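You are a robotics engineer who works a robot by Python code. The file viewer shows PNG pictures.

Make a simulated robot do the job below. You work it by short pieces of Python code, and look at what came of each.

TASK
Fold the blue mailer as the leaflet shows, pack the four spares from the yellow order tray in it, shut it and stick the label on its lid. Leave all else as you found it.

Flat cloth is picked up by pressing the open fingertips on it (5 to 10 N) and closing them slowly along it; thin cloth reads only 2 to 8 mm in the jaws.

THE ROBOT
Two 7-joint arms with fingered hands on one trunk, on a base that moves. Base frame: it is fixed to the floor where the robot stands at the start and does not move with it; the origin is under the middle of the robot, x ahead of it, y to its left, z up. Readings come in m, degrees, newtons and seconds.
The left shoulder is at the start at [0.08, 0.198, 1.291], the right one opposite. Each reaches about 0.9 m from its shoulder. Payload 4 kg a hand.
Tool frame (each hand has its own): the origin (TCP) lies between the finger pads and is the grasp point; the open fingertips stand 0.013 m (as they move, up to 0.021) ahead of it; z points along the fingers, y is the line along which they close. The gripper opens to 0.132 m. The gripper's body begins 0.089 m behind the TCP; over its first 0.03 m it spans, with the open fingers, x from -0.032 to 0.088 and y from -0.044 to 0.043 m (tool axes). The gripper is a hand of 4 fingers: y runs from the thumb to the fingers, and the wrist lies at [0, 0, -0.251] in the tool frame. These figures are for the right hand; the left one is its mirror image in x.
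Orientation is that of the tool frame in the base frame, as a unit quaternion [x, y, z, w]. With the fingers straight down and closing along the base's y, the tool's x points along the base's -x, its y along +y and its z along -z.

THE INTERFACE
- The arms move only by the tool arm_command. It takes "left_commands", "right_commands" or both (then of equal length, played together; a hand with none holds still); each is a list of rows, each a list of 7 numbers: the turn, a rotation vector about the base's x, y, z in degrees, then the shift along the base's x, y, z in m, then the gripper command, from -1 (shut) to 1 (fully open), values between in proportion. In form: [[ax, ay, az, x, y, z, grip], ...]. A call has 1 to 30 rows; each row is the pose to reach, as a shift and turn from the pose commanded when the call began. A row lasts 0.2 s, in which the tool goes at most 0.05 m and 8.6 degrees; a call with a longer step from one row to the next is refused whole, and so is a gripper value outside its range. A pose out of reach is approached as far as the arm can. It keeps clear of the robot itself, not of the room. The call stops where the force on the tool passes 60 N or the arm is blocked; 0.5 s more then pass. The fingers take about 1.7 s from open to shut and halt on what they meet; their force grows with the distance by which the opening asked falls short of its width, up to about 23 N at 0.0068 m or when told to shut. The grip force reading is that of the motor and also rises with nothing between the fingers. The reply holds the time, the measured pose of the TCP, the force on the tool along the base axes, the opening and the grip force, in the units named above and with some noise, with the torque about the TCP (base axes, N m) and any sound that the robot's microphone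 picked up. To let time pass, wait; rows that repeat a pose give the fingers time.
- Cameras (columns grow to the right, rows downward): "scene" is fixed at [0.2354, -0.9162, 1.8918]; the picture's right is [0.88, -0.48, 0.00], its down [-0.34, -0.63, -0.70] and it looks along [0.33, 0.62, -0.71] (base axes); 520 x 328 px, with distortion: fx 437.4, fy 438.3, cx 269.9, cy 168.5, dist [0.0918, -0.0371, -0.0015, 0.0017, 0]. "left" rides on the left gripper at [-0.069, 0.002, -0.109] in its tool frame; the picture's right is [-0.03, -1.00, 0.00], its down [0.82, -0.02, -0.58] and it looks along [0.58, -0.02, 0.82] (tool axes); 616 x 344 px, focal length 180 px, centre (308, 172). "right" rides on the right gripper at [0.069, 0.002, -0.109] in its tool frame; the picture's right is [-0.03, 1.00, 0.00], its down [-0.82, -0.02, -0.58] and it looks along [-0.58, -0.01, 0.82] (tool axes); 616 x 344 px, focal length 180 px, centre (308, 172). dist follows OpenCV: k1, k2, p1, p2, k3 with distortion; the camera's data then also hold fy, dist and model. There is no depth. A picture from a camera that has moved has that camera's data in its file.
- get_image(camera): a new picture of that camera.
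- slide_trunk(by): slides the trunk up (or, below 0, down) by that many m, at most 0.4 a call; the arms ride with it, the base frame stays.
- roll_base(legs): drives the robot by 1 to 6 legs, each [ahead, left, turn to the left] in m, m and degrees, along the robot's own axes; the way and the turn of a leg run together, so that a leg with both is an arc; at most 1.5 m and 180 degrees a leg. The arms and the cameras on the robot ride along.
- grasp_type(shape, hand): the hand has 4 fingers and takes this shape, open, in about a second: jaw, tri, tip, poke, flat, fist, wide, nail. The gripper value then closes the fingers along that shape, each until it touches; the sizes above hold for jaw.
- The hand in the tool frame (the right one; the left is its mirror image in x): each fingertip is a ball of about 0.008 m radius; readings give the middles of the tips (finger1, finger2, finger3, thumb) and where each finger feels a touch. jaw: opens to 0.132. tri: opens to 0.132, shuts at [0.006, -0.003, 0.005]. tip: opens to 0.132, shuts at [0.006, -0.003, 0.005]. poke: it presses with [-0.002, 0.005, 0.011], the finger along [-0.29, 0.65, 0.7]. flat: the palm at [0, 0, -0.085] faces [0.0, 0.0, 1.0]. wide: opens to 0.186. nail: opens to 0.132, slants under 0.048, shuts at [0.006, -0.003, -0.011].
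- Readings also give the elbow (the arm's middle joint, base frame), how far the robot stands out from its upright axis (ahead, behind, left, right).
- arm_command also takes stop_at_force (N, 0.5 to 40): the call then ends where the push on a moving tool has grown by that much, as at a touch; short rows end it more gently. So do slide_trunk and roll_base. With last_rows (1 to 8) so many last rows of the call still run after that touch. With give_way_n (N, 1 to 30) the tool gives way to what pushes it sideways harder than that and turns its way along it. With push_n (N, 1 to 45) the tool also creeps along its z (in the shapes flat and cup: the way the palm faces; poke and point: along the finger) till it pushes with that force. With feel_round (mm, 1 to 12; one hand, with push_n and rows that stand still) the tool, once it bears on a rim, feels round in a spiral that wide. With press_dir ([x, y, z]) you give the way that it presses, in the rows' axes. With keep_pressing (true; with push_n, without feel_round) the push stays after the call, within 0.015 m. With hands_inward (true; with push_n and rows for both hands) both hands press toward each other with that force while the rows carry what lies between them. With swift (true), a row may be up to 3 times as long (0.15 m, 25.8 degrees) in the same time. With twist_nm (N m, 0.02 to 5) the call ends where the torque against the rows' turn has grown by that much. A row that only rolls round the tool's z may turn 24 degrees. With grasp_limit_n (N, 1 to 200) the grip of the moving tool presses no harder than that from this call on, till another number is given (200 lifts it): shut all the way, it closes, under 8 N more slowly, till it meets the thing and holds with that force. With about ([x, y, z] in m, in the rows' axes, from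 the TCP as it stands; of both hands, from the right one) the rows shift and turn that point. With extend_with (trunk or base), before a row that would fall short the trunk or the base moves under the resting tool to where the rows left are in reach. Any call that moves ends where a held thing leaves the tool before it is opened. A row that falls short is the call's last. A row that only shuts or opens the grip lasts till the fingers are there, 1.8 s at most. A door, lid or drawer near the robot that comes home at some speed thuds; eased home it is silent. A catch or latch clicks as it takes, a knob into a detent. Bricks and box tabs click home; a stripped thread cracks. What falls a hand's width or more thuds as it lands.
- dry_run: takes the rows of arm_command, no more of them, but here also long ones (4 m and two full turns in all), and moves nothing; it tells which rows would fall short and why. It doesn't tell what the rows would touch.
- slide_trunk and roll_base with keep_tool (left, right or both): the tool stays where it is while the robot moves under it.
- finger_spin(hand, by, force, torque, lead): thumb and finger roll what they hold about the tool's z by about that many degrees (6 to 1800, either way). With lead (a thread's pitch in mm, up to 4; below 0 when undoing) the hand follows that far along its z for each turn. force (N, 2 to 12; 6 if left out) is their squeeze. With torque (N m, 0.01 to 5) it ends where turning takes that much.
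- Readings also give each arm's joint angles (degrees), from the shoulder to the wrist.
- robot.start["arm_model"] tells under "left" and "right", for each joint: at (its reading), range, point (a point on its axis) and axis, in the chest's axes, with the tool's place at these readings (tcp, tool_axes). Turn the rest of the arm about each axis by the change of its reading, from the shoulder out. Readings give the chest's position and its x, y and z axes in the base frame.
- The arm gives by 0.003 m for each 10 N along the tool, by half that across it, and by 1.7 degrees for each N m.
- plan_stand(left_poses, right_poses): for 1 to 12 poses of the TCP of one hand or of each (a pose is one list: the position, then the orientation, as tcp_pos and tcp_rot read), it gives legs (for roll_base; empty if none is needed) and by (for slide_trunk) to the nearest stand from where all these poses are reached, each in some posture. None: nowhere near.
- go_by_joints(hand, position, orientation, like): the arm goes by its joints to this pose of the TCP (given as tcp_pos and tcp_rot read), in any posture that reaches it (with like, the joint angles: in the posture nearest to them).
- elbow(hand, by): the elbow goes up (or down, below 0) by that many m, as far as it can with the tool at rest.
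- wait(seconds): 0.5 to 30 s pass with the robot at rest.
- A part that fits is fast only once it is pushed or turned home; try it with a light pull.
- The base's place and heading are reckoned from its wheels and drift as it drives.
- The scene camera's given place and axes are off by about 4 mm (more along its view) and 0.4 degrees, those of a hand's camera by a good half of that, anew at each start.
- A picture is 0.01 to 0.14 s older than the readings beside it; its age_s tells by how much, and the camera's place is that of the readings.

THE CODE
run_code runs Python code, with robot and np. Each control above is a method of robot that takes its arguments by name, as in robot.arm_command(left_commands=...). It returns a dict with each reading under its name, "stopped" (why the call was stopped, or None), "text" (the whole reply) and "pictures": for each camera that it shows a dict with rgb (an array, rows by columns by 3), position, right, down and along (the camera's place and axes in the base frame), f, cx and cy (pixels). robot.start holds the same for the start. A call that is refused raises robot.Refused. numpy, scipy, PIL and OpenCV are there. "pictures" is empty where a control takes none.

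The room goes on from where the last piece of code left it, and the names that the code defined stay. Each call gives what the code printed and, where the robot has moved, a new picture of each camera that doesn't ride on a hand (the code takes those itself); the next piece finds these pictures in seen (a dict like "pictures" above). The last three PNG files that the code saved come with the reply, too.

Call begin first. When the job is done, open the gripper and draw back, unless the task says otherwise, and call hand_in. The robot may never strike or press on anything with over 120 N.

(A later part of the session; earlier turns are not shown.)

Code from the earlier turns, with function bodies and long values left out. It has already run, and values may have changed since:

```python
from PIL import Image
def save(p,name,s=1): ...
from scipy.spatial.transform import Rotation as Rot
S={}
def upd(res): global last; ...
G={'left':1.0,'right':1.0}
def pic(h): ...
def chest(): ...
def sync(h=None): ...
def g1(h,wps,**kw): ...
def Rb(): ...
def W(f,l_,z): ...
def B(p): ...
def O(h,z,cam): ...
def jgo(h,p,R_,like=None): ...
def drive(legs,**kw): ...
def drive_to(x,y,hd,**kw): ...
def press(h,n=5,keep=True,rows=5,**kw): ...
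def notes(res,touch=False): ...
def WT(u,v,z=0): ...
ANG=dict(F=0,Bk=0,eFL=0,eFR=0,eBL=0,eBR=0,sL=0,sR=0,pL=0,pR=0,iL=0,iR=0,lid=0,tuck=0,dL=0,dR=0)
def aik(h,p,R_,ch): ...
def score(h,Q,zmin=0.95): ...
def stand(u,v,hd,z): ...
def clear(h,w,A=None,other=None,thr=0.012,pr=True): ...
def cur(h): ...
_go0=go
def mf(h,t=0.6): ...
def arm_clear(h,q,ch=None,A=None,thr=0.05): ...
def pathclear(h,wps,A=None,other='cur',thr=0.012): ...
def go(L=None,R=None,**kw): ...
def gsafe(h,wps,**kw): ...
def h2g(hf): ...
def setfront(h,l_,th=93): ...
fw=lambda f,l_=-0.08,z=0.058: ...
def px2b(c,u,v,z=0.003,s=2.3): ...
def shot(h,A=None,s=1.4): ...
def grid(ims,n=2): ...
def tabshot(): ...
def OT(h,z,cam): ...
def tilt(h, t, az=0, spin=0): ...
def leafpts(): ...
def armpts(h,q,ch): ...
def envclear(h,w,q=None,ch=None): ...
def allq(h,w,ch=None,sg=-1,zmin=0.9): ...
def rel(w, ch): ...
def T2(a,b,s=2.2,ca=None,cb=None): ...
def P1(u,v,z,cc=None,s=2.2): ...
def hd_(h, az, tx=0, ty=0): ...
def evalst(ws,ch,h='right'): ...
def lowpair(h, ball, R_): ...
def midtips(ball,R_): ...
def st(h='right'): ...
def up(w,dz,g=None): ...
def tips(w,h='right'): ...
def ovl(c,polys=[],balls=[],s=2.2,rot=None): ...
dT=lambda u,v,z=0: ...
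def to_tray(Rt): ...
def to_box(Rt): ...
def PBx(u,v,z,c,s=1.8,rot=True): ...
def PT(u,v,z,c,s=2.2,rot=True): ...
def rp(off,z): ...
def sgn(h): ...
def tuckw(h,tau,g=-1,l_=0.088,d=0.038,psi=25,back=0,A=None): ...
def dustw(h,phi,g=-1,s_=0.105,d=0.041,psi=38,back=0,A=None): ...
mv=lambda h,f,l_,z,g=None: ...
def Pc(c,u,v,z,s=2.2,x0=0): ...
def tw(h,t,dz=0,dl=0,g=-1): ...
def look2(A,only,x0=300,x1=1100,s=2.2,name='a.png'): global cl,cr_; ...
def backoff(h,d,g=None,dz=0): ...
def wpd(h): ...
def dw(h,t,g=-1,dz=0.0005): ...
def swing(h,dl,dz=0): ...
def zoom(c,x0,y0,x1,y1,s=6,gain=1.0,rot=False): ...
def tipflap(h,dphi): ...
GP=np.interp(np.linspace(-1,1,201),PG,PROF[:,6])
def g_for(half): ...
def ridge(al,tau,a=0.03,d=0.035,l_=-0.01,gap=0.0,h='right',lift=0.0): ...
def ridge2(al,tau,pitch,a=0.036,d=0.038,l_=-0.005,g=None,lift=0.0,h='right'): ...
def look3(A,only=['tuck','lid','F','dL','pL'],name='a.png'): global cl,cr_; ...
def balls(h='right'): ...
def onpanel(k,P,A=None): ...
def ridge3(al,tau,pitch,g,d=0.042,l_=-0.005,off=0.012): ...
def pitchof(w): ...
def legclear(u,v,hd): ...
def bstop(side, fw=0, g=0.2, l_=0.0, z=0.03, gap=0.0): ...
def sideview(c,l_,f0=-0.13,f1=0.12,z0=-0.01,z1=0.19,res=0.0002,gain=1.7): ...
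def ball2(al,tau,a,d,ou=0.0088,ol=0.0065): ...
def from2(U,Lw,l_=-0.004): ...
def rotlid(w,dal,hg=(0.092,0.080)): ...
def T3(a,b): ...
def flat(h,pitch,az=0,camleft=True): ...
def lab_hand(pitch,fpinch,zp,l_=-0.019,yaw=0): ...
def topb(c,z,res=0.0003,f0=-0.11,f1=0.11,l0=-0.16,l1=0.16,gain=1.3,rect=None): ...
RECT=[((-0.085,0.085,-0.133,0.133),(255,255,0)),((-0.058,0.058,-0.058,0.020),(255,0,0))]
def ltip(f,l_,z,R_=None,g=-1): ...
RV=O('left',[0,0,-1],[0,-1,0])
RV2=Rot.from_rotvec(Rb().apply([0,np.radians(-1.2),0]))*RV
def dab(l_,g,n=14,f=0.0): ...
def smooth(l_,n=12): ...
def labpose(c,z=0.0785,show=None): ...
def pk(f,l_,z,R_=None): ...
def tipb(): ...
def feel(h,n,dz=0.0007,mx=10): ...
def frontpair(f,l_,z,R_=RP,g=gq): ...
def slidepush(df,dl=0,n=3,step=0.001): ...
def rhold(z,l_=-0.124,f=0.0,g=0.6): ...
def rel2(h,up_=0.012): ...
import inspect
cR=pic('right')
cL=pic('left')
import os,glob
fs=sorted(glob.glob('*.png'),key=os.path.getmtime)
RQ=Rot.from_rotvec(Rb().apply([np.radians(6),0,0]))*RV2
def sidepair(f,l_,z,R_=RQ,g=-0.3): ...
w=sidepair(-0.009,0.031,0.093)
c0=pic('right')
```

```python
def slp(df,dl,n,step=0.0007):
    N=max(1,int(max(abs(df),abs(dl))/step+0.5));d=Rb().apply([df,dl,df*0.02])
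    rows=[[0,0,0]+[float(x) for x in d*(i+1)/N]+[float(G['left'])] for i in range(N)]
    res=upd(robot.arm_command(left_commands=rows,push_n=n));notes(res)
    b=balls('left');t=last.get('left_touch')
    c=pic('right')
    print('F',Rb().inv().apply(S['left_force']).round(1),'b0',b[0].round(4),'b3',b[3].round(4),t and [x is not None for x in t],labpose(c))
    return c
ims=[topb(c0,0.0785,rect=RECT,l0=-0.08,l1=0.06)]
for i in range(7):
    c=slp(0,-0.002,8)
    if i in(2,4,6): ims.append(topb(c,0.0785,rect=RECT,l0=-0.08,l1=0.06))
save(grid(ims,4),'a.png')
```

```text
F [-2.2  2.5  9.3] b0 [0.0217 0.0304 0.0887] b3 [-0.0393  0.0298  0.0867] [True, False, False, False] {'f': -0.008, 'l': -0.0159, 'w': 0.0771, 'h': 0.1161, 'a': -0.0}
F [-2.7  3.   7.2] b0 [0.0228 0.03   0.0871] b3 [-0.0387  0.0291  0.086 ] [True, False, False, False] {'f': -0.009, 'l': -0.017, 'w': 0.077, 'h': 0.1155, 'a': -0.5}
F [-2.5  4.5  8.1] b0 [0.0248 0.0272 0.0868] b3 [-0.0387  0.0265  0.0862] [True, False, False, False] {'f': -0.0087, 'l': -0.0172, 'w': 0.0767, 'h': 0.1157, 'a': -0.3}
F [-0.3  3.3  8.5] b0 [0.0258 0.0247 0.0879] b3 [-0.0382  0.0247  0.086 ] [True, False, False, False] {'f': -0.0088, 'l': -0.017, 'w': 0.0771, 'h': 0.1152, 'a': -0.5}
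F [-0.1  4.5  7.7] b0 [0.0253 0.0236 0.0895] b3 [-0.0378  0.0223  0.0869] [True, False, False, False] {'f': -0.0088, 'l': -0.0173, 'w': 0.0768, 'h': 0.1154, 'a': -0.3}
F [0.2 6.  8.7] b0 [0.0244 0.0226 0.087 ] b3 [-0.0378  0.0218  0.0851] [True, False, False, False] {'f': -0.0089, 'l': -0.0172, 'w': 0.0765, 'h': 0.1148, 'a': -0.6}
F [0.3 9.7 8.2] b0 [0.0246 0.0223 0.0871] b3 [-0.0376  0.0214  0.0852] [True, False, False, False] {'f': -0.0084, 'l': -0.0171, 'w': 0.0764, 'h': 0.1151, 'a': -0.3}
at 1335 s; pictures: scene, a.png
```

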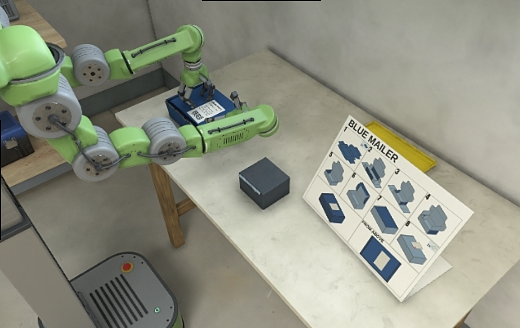

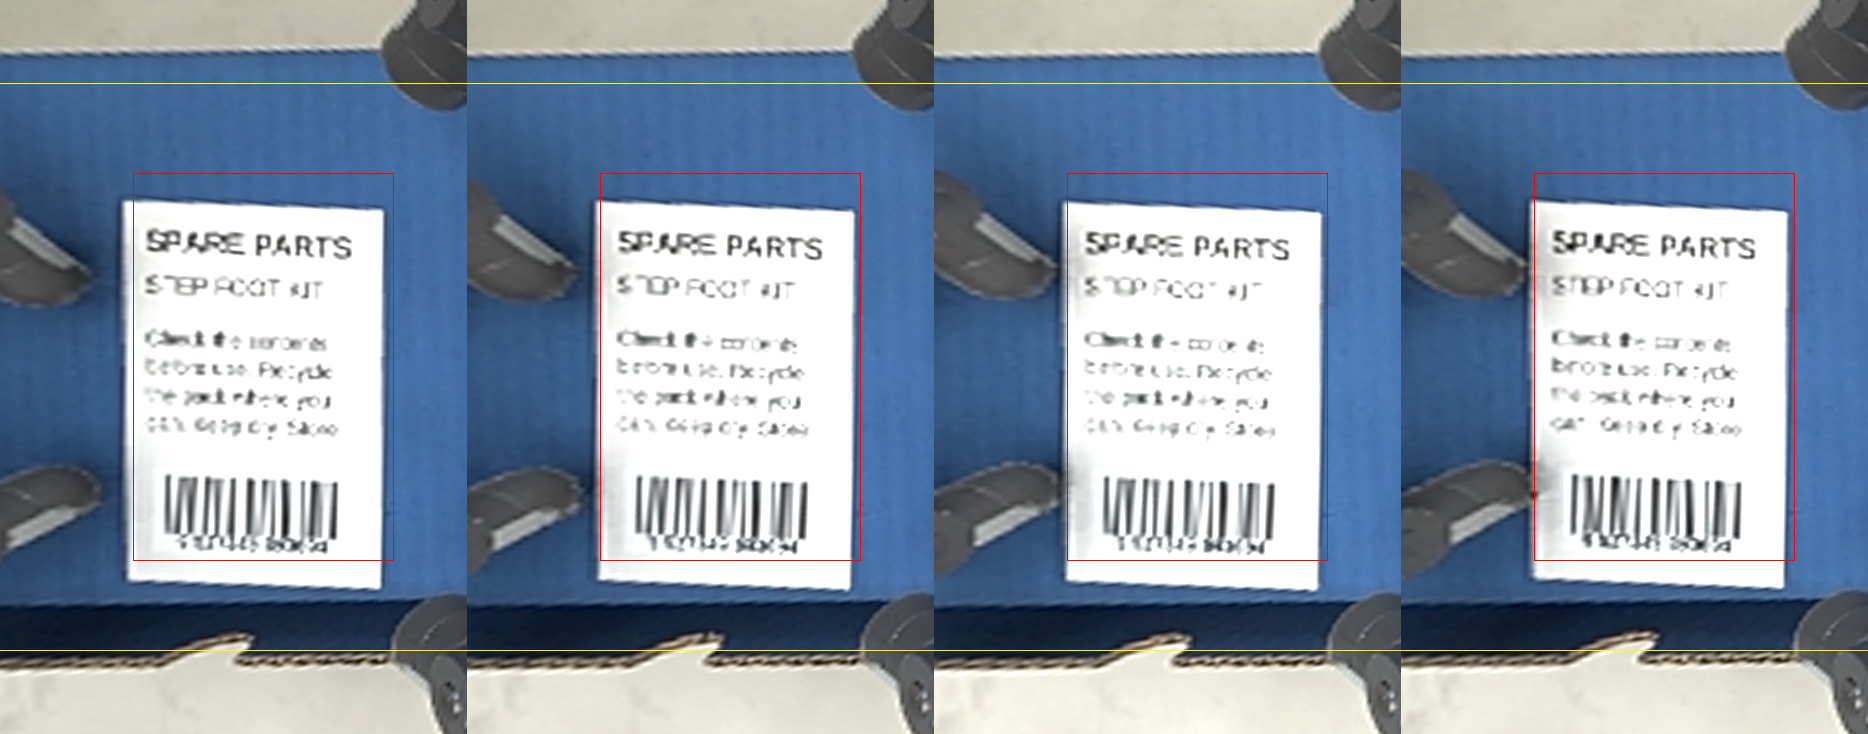

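```python
slp(0,0.007,6,step=0.0015)
rel2('left',0.03);g1('left',[mv('left',0.0,0.03,0.04)])
rel2('right',0.025);upd(robot.wait(seconds=1.5));sync()
cR=pic('right');cL=pic('left')
save(grid([topb(cR,0.0785,rect=RECT),topb(cL,0.0785,rect=RECT)],1),'a.png');save(cR,'b.png',2)
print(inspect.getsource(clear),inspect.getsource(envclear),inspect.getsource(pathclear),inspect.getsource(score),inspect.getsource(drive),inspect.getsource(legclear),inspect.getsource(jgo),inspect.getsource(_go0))
```

```text
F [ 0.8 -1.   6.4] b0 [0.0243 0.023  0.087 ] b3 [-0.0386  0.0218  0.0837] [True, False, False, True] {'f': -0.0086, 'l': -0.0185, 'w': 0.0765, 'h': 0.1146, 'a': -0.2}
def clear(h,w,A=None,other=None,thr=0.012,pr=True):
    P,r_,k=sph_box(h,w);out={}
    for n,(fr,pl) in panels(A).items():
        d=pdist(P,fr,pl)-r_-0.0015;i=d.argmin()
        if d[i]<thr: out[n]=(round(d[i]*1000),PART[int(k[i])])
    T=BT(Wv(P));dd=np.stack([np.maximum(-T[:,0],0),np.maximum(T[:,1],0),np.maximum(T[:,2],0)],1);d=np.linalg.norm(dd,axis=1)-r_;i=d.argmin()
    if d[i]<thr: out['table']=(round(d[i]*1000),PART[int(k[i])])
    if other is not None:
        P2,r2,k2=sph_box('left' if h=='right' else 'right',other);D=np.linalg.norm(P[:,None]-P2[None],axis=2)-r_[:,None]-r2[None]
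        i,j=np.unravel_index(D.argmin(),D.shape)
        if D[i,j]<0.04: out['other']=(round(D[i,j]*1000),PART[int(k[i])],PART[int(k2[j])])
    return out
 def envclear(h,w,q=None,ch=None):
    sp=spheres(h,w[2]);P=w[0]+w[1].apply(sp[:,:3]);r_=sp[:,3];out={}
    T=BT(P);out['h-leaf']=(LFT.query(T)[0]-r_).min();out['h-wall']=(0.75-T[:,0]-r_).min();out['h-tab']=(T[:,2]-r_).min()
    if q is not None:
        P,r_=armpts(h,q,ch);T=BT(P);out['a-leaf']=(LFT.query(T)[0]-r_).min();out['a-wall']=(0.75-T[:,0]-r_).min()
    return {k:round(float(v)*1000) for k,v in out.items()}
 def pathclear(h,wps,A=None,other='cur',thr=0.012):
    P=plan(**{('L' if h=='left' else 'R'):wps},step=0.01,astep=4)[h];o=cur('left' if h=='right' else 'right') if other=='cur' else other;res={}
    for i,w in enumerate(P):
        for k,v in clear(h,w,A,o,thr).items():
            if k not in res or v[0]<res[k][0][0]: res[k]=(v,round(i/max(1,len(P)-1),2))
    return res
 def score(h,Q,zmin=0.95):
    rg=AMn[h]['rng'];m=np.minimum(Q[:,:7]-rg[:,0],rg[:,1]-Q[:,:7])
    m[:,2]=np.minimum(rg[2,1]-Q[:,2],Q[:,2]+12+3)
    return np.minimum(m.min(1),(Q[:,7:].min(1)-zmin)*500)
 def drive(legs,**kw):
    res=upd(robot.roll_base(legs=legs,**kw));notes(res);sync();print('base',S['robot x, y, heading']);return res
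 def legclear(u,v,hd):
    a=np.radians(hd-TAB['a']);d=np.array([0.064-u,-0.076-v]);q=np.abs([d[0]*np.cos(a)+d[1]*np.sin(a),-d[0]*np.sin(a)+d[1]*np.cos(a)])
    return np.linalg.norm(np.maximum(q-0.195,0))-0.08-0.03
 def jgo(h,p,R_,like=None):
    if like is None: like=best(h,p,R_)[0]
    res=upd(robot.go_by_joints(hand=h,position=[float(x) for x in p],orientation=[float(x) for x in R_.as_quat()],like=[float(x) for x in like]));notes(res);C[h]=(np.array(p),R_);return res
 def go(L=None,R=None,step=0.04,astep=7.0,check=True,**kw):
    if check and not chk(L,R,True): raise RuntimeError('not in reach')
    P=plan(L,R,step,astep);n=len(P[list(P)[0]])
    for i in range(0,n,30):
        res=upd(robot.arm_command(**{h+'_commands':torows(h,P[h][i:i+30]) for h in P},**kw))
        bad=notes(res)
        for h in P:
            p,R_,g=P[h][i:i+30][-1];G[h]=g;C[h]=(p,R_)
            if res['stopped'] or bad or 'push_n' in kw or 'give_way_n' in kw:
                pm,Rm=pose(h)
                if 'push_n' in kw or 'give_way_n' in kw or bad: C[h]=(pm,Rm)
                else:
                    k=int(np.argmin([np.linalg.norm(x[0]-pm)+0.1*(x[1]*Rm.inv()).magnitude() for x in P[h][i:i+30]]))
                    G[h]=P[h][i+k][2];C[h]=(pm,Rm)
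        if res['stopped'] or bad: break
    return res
at 1342 s; pictures: scene, a.png, b.png
```

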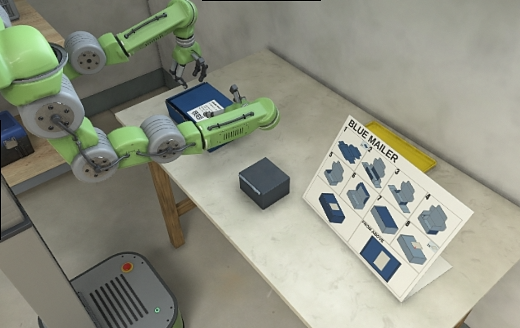

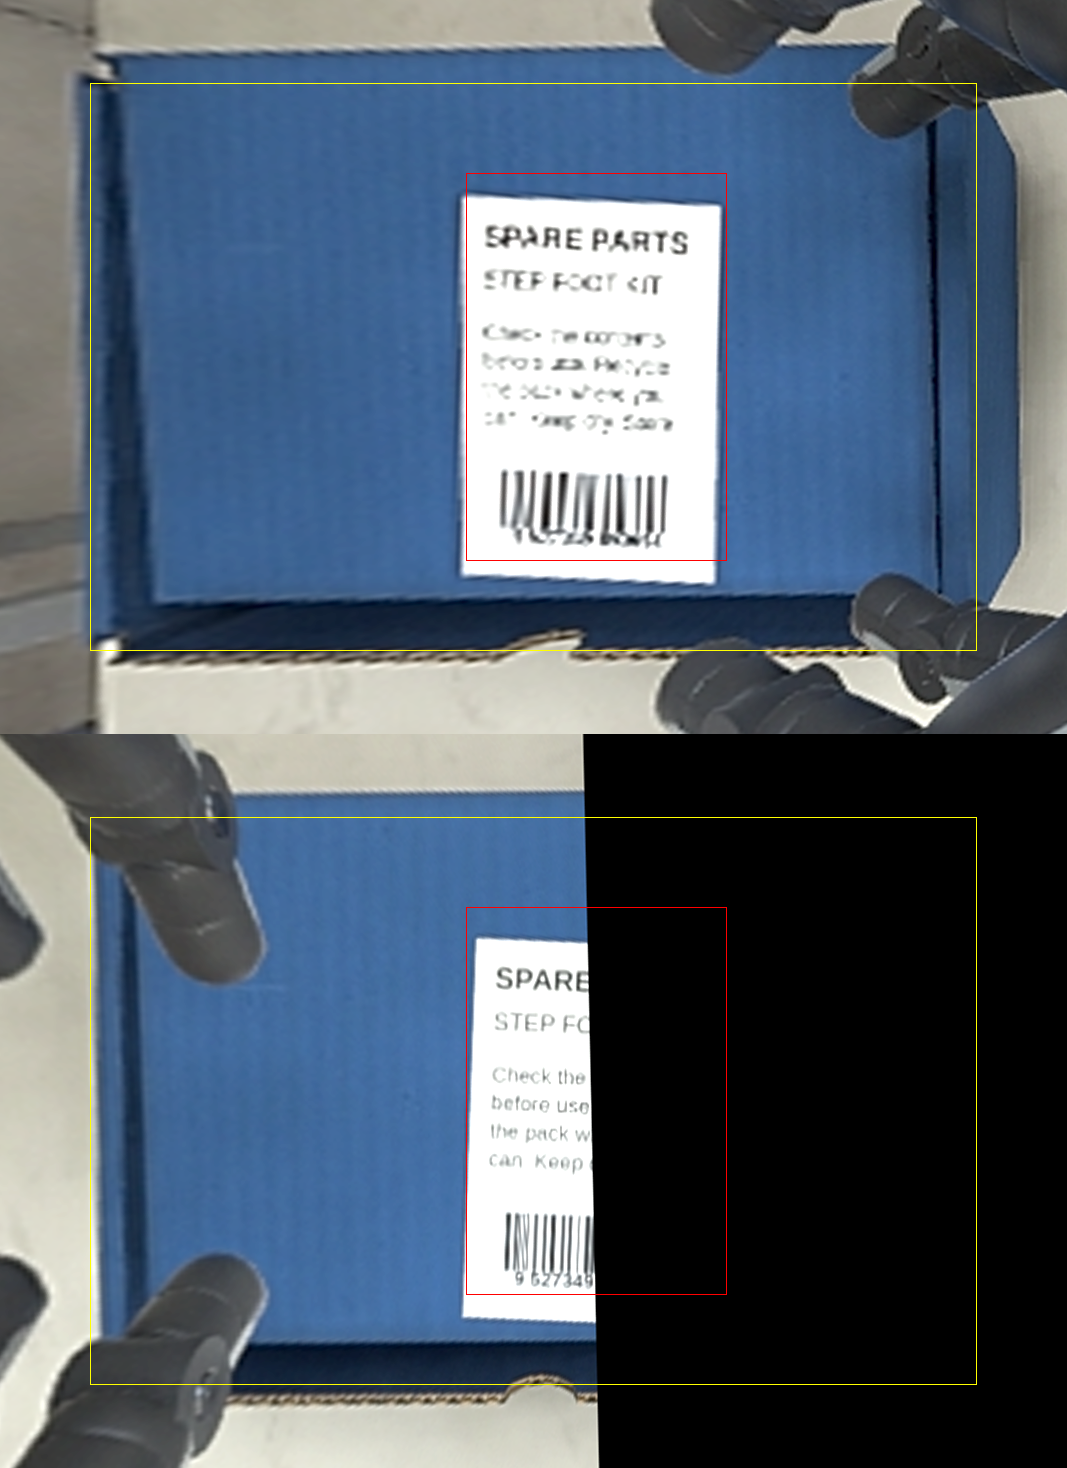

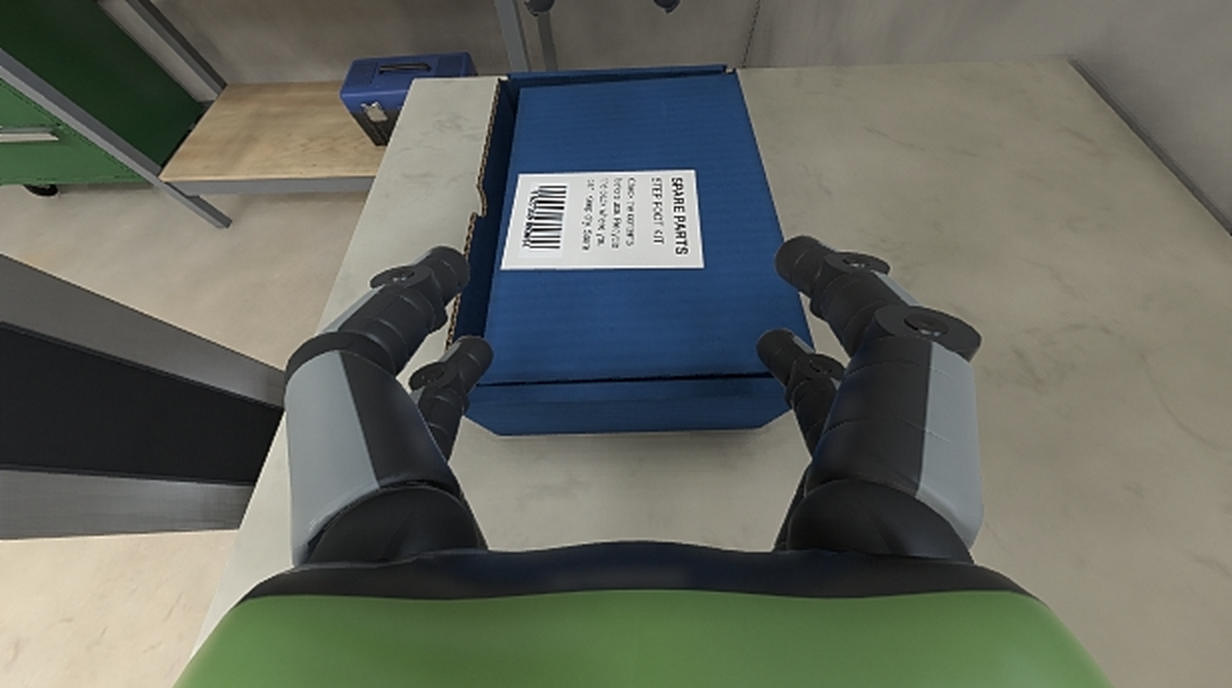

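```python
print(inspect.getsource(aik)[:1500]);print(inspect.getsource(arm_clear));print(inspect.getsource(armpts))
def rback(side,fw=0,g=-0.6,l_=-0.02,z=0.066,f=0.103):
    zz=np.array([np.tan(np.radians(fw)),np.tan(np.radians(side)),-1]);R_=O('right',zz,[1,0,0])
    return (W(f,l_,z)-R_.apply([-0.018,0,0.005]),R_,g)
wl=[frontpair(-0.08,-0.017,0.087),frontpair(-0.05,-0.017,0.087),frontpair(-0.105,0.0,0.068)]
out=[]
for u in (-0.34,-0.31,-0.28):
  for v in (-0.33,-0.27):
    for hd in (11,25,40):
      if legclear(u,v,hd)<0.02: continue
      for z in (1.26,1.31,1.36):
        ch=stand(u,v,hd,z)
        a=[allq('left',w,ch) for w in wl]
        if any(x is None for x in a): continue
        sl=min(x[1] for x in a)
        for side,fw in ((30,0),(45,0),(60,0),(45,-10)):
            r=allq('right',rback(side,fw),ch,-1,0.9)
            if r is not None and r[1]>5 and sl>5: out.append((round(min(sl,r[1])),u,v,hd,z,side,fw,np.round(r[0]).astype(int).tolist(),round(legclear(u,v,hd),3)))
for o in sorted(out,reverse=True)[:25]: print(o)
print(chest(),S['right_joint angles'],S['left_joint angles'])
```

```text
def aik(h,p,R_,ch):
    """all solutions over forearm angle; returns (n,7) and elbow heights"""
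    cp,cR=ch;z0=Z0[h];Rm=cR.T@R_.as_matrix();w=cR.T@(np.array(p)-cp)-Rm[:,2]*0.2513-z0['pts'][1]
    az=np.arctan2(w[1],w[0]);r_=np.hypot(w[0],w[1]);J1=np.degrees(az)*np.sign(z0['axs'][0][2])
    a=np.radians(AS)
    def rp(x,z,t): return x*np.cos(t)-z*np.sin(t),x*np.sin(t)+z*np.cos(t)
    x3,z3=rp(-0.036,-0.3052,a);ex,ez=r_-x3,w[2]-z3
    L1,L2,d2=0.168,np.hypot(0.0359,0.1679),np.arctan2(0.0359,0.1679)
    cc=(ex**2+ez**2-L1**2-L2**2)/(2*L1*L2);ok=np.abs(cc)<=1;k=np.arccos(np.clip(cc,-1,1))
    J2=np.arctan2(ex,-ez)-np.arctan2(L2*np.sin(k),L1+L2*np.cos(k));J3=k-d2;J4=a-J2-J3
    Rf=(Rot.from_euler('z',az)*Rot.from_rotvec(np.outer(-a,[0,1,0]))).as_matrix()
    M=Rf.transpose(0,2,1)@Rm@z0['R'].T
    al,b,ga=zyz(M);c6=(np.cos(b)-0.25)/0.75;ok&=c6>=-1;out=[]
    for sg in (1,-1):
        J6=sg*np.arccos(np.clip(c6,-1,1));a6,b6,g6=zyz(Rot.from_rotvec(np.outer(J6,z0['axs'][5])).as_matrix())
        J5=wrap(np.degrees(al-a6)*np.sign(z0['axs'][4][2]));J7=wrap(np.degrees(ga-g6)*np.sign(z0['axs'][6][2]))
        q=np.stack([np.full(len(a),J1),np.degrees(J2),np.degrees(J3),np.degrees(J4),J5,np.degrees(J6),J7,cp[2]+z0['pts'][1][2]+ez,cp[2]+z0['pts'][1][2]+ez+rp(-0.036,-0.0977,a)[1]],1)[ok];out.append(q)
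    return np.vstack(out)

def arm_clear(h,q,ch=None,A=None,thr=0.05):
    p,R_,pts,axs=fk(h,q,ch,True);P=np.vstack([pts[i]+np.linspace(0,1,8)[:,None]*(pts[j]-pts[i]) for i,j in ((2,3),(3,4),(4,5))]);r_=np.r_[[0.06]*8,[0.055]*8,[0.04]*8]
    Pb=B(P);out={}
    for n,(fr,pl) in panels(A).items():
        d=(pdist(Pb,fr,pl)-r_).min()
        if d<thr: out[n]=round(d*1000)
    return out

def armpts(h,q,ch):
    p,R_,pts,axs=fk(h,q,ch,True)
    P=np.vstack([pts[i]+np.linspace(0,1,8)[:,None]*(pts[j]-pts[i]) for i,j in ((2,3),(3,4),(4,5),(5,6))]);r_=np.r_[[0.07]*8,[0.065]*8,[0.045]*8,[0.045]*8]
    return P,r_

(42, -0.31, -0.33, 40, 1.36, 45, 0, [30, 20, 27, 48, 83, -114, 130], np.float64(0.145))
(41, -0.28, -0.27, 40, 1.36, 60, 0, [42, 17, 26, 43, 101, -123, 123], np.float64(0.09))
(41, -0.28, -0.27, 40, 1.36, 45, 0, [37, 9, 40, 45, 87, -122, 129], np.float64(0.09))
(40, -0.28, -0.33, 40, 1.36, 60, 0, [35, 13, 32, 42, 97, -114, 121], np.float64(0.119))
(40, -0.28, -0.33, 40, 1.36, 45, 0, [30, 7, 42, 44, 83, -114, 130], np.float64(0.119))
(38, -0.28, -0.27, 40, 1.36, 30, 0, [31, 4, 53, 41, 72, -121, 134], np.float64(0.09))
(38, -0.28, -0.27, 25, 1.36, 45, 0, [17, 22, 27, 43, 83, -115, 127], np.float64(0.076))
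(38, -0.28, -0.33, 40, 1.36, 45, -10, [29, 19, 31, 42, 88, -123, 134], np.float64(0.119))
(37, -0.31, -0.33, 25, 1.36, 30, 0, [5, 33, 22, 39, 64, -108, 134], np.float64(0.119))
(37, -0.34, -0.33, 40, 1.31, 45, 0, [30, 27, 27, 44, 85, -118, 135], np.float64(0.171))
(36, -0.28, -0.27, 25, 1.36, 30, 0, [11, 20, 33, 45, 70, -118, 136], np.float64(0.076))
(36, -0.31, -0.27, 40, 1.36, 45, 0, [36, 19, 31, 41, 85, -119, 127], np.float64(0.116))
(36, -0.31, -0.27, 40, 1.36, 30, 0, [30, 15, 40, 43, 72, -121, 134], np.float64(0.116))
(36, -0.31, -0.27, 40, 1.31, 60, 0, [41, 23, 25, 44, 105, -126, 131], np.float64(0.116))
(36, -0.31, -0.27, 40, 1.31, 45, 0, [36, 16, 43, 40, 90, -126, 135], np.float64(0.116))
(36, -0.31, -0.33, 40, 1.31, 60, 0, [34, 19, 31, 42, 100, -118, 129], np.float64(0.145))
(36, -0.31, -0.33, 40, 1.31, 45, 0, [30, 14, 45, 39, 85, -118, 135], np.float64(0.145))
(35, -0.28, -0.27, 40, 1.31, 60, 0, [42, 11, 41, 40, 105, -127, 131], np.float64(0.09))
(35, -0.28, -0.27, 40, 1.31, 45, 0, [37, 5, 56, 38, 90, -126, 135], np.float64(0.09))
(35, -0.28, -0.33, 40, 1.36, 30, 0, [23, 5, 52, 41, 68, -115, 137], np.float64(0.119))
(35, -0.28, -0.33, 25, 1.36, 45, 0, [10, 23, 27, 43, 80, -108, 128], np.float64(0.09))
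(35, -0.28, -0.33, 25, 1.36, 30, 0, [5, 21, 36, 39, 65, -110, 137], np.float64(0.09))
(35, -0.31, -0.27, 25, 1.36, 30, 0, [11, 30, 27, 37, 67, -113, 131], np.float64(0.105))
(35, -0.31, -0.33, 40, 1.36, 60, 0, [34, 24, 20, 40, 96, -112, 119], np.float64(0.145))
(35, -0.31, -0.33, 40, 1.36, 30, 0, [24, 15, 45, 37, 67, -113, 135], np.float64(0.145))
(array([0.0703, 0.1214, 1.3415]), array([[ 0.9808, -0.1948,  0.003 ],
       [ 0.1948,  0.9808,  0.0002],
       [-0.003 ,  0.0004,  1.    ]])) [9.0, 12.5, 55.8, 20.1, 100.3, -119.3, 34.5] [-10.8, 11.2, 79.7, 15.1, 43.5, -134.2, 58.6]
at 1342 s; pictures: none, as the robot has not moved
```

```python
sync();go(R=[mv('right',0,0,0.07)],L=[mv('left',0,0.02,0.02)])
ch=stand(-0.30,-0.33,28,1.35)
print(allq('left',cur('left'),ch)[:2],allq('right',cur('right'),ch,-1,0.9)[:2])
p=WT(-0.30,-0.33);drive_to(p[0],p[1],28,keep_tool='both');st('left');st('right')
```

```text
(array([ -26.5996,   17.1449,   69.1763,   23.6788,   48.8007, -141.7087,   62.3094]), np.float64(21.678830008894735)) (array([  31.7367,  -13.4231,   69.5244,   49.8987,  120.1311, -143.2719,   63.3651]), np.float64(20.728116927905376))
base [0.1097, 0.1354, 27.9]
left T [ 0.2353 -0.1823  0.1835] F [ 1.5 -0.3 -0.1] w 0.0469 gf 0.1 J [ -27   19   78   10   44 -135   58] {'h-leaf': 506, 'h-wall': 453, 'h-tab': 168, 'a-leaf': 563, 'a-wall': 475} {} chest 1.3375
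right T [ 0.2435 -0.3891  0.1971] F [0.7 0.5 0.3] w 0.1059 gf 0.1 J [  32  -19   91   26  113 -137   52] {'h-leaf': 192, 'h-wall': 432, 'h-tab': 170, 'a-leaf': 203, 'a-wall': 464} {} chest 1.3375
at 1347 s; pictures: scene
```

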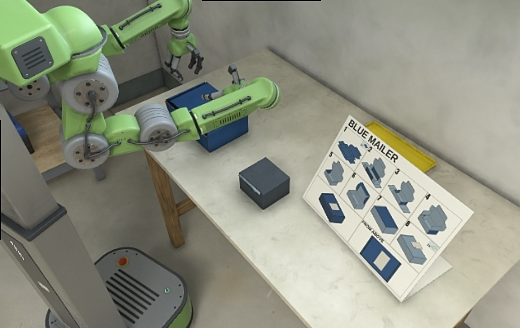

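```python
ANG.update(Bk=84,lid=97.5)
wb=rback(45,-5,g=-0.85,l_=-0.015,z=0.064,f=0.122)
print(B(tips(wb)).round(3),clear('right',wb,None,cur('left'),thr=0.04),allq('right',wb,None,-1,0.9)[:2])
sync();wps=[(W(0.10,-0.08,0.19),wb[1],-0.85),up(wb,0.06),wb]
print(pathclear('right',wps,thr=0.03))
g1('right',wps[:2],step=0.025,astep=6);st('right')
cR=pic('right');save(ovl(cR,s=2),'a.png')
```

```text
[[ 0.122 -0.022  0.057]
 [ 0.122 -0.008  0.071]
 [ 0.158 -0.021  0.055]
 [ 0.158 -0.006  0.07 ]] {'Bk': (21, 'fing'), 'lid': (21, 'fing'), 'dR': (37, 'fing')} (array([  13.9009,   39.0667,   16.7706,   32.1627,   80.2605, -109.1404,  125.9   ]), np.float64(30.16270625626415))
{'Bk': ((21, 'fing'), 0.95), 'lid': ((21, 'fing'), 0.95)}
right T [ 0.3851 -0.2881  0.1276] F [0.1 0.3 0.5] w 0.01 gf 0.0 J [  14   34   48    4   80 -108  124] {'h-leaf': 254, 'h-wall': 266, 'h-tab': 105, 'a-leaf': 263, 'a-wall': 304} {} chest 1.3383
at 1352 s; pictures: scene, a.png
```

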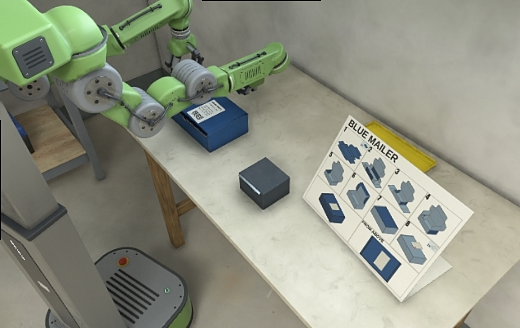

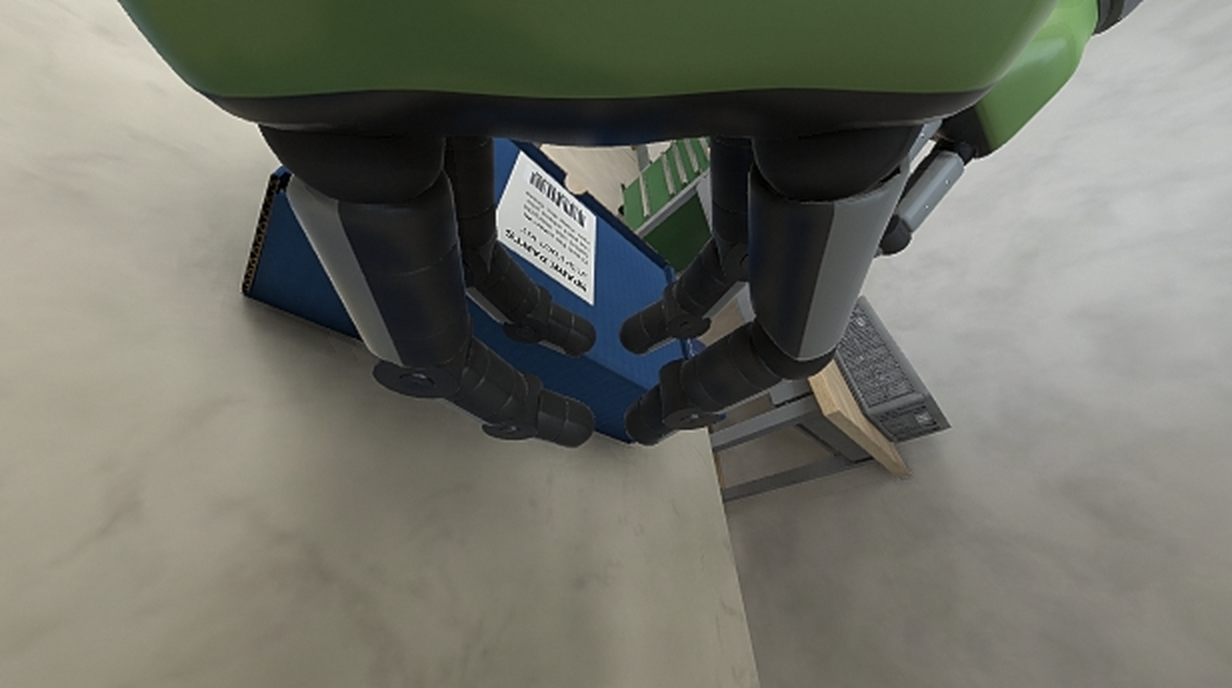

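```python
RF=Rot.from_rotvec(Rb().apply([0,np.radians(-11),0]))*RV
def npair(f,l_,z,R_=RF,g=1.0):
    half=GP[int(round((g+1)*100))]
    c=[R_.apply([0,s*half,0.005]) for s in (1,-1)];c=min(c,key=lambda x:Rb().inv().apply(x)[0])
    return (W(f,l_,z)-c,R_,g)
print(GP[[0,70,100,200]])
wf=npair(-0.112,-0.012,0.066)
print(B(tips(wf)).round(3),clear('left',wf,None,wb,thr=0.03),allq('left',wf)[:2])
g1('right',[wb,rback(45,-5,g=-0.85,l_=-0.015,z=0.064,f=0.110)],step=0.015,stop_at_force=4);print(balls('right'),mf('right'))
sync('left');wps=[up(wf,0.06)];print(pathclear('left',wps))
g1('left',wps,step=0.025,astep=5);print(balls('left'))
cL=pic('left');save(ovl(cL,s=2),'a.png');save(topb(cL,0.0785,rect=RECT,f0=-0.13),'b.png')
```

```text
[0.005  0.0295 0.04   0.074 ]
[[ 0.033 -0.03   0.094]
 [-0.112 -0.03   0.066]
 [ 0.033  0.006  0.094]
 [-0.112  0.006  0.066]] {'F': (13, 'fing'), 'lid': (9, 'fing'), 'tuck': (28, 'fing')} (array([ -37.625 ,    1.9629,   56.328 ,   51.7092,   39.0886, -123.5955,   62.4313]), np.float64(38.67202737352537))
[[ 0.1455 -0.0233  0.0565]
 [ 0.11   -0.0253  0.0575]
 [ 0.1105 -0.0078  0.0752]
 [ 0.1462 -0.0048  0.0745]] [0.1 0.1 0.2]
{}
[[ 0.0333 -0.0274  0.1538]
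 [ 0.0326  0.008   0.1536]
 [-0.1121  0.0081  0.1245]
 [-0.1128 -0.0294  0.1251]]
at 1358 s; pictures: scene, a.png, b.png
```

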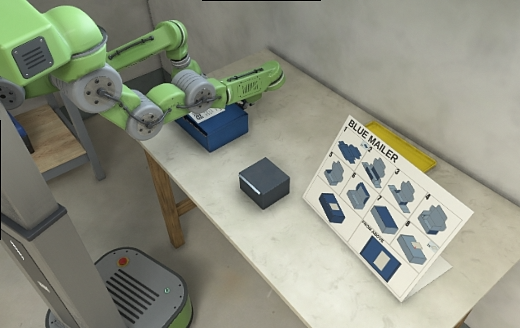

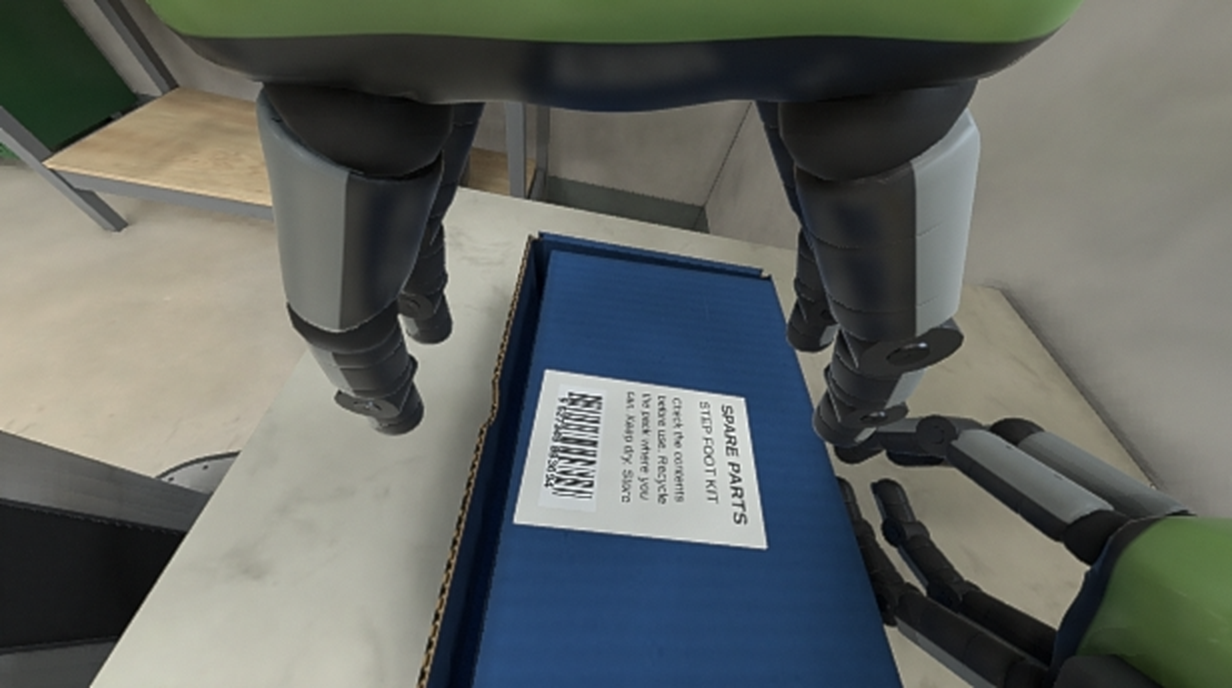

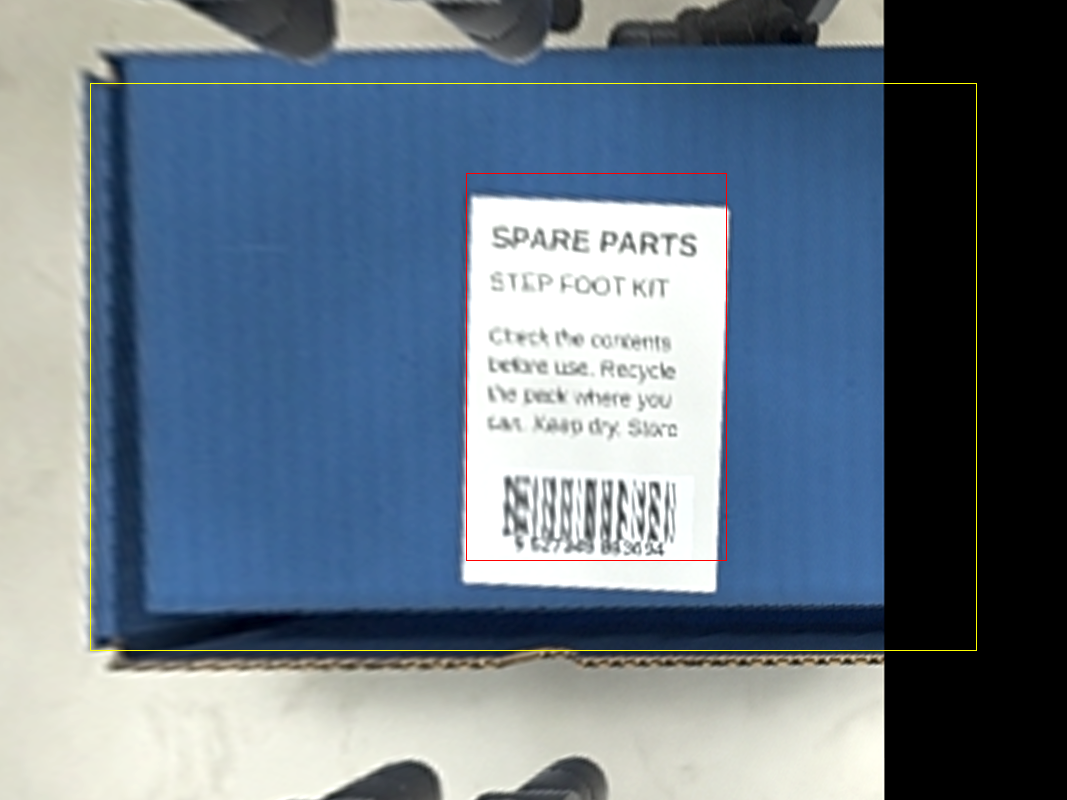

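```python
wf=npair(-0.110,-0.004,0.066)
g1('left',[up(wf,0.03),wf,npair(-0.101,-0.004,0.066)],step=0.012,stop_at_force=4)
g1('right',[mv('right',-0.005,0,0)],step=0.003,stop_at_force=4)
def sq(dl_,dr_):
    try: go(L=[mv('left',dl_,0,0)],R=[mv('right',-dr_,0,0)],step=0.001,check=False)
    except RuntimeError: print(last['stopped'])
    upd(robot.wait(seconds=0.5))
    FL=Rb().inv().apply(S['left_mean force']).round(1);FR=Rb().inv().apply(S['right_mean force']).round(1)
    print('L',FL,balls('left')[2:,0].mean().round(4),'R',FR,balls('right')[1:3,0].mean().round(4));return FL,FR
for i in range(8):
    FL,FR=sq(0.0015,0.002)
    if FR[0]>7 or FL[0]<-7: break
cL=pic('left');save(ovl(cL,s=2),'a.png');save(topb(cL,0.0785,rect=RECT,f0=-0.13),'b.png')
```

```text
L [-1.1  0.3 -0.1] -0.0987 R [-0.2  0.1  0.2] 0.1007
L [-1.2  0.   0.1] -0.0984 R [ 1.1 -0.4 -0.3] 0.1009
L [-3.3 -0.3  0.3] -0.0952 R [ 3.4 -0.2 -0.9] 0.0995
L [-3.2 -0.2  0.2] -0.0944 R [3.8 0.1 0.5] 0.0981
L [-3.6 -0.   1. ] -0.0927 R [ 3.8  0.1 -0.5] 0.0962
L [-2.9  0.7 -0.3] -0.0922 R [ 4.1 -0.2  1.2] 0.0943
L [-5.2  0.2  0.2] -0.0908 R [ 5.  -0.2  0.3] 0.0936
L [-7.9  0.8  1.3] -0.0918 R [ 8.8 -1.5 -1. ] 0.0908
at 1373 s; pictures: scene, a.png, b.png
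```

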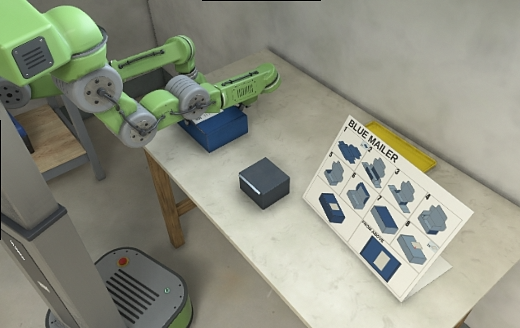

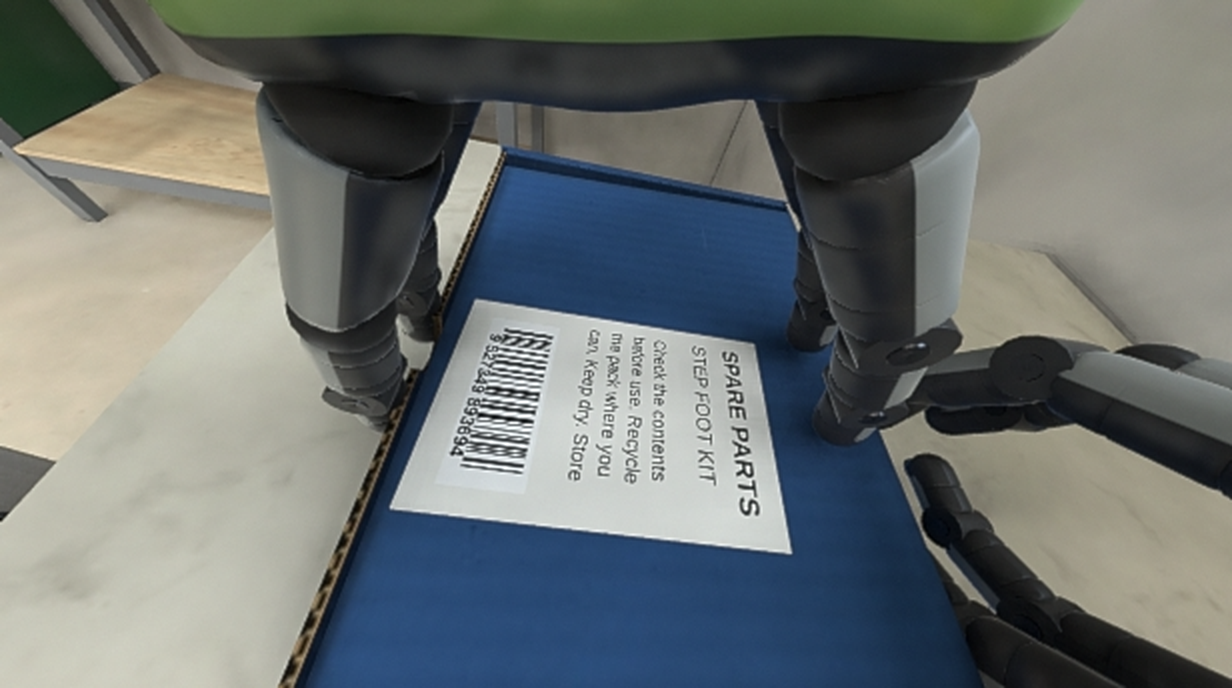

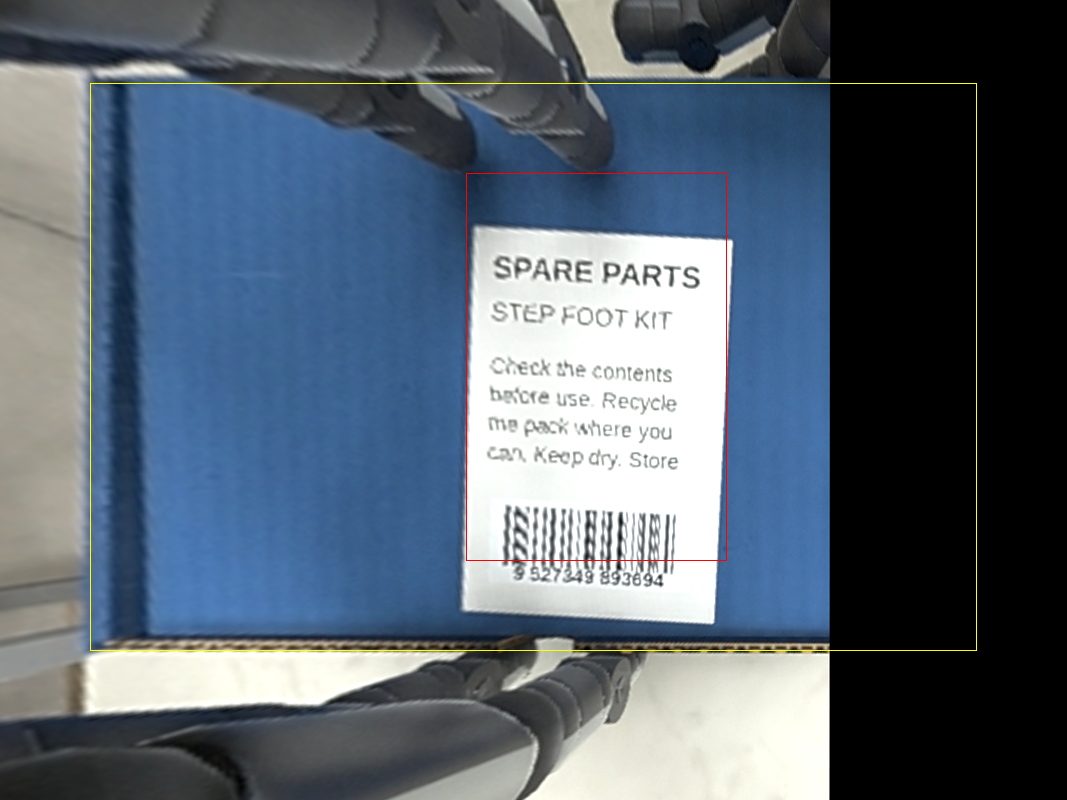

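```python
upd(robot.wait(seconds=4))
sq(-0.002,-0.002);sq(-0.002,-0.002);sq(-0.004,-0.002);sq(-0.006,0)
sync();g1('left',[mv('left',-0.003,0,0.03),mv('left',0.02,-0.02,0.06)],step=0.015)
cL=pic('left');save(ovl(cL,s=2),'a.png');save(topb(cL,0.0785,rect=RECT,f0=-0.13),'b.png');print(labpose(cL))
```

```text
L [-6.8  0.9  1.1] -0.0919 R [ 6.5 -1.  -1.1] 0.0923
L [-2.5  1.2 -0.1] -0.092 R [ 2.5 -0.9 -0.2] 0.0923
L [-0.4 -0.1  0.1] -0.095 R [-0.3  0.2 -0.2] 0.0949
L [-0.2  0.1  0.3] -0.102 R [0.5 0.2 0. ] 0.0949
{'f': -0.0153, 'l': -0.0181, 'w': 0.0774, 'h': 0.1154, 'a': -2.5}
at 1385 s; pictures: scene, a.png, b.png
```

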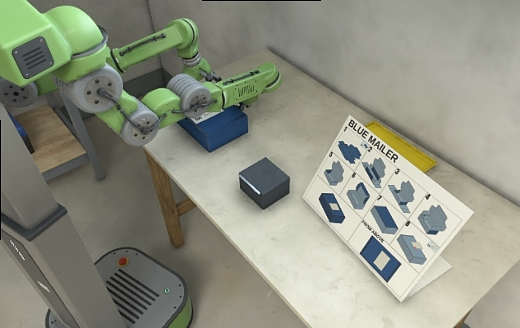

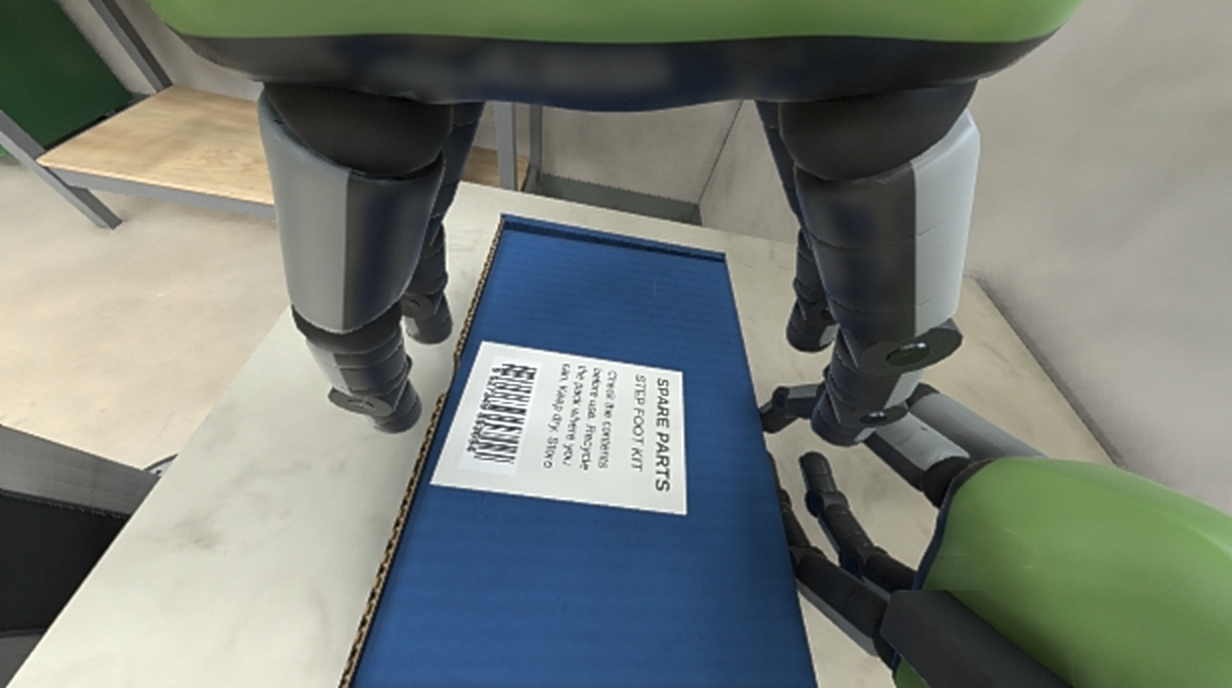

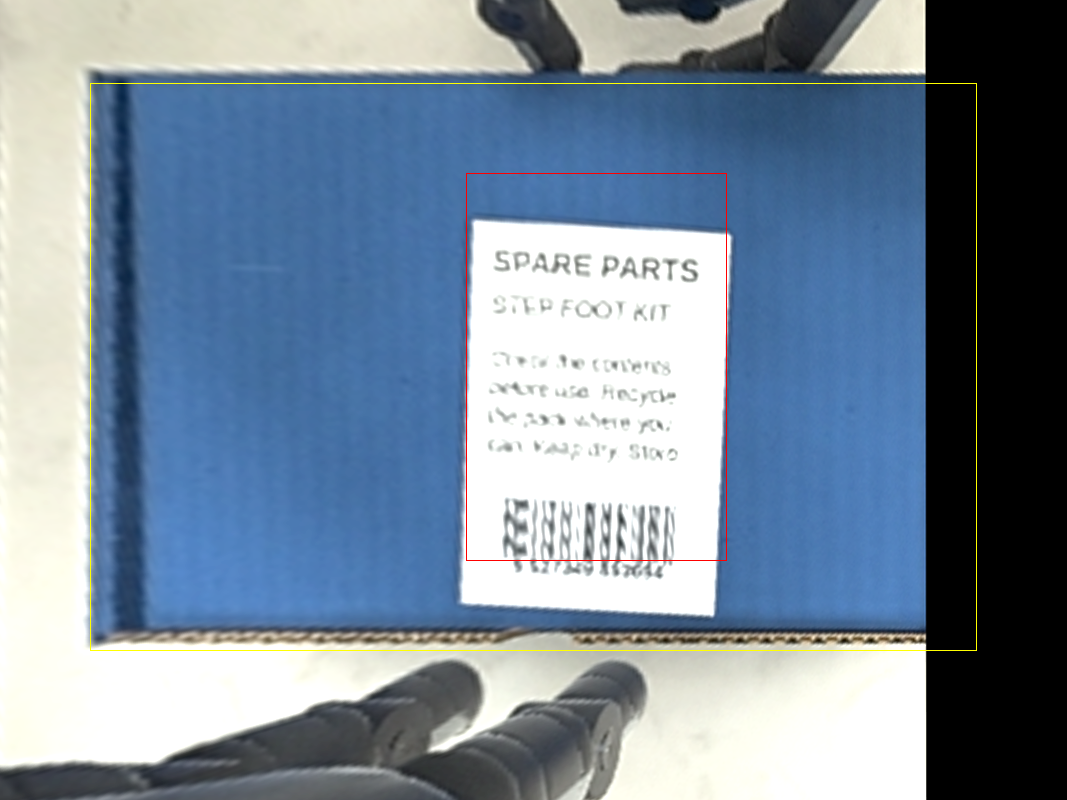

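```python
ANG.update(Bk=90,lid=91,F=90)
RP2=Rot.from_rotvec(Rb().apply([0,np.radians(-8),0]))*Rot.from_euler('z',-2.5,degrees=True)*RV
w=npair(-0.0775,-0.018,0.094,RP2,-0.3);print(B(tips(w)).round(4),clear('left',w,None,cur('right')))
sync('left');g1('left',[up(w,0.025),w],step=0.012);upd(robot.wait(seconds=0.8));sync('left');print(balls('left'))
c0=pic('left');save(ovl(c0,s=3),'a.png')
```

```text
[[-0.0199 -0.0386  0.1021]
 [-0.0783 -0.036   0.0939]
 [-0.0184 -0.0026  0.1023]
 [-0.0767 -0.      0.0941]] {'F': (8, 'fing'), 'lid': (10, 'fing'), 'tuck': (10, 'fing')}
[[-0.021  -0.0388  0.1037]
 [-0.0188 -0.0018  0.1039]
 [-0.0812  0.0002  0.0959]
 [-0.0826 -0.0362  0.095 ]]
at 1388 s; pictures: scene, a.png
```

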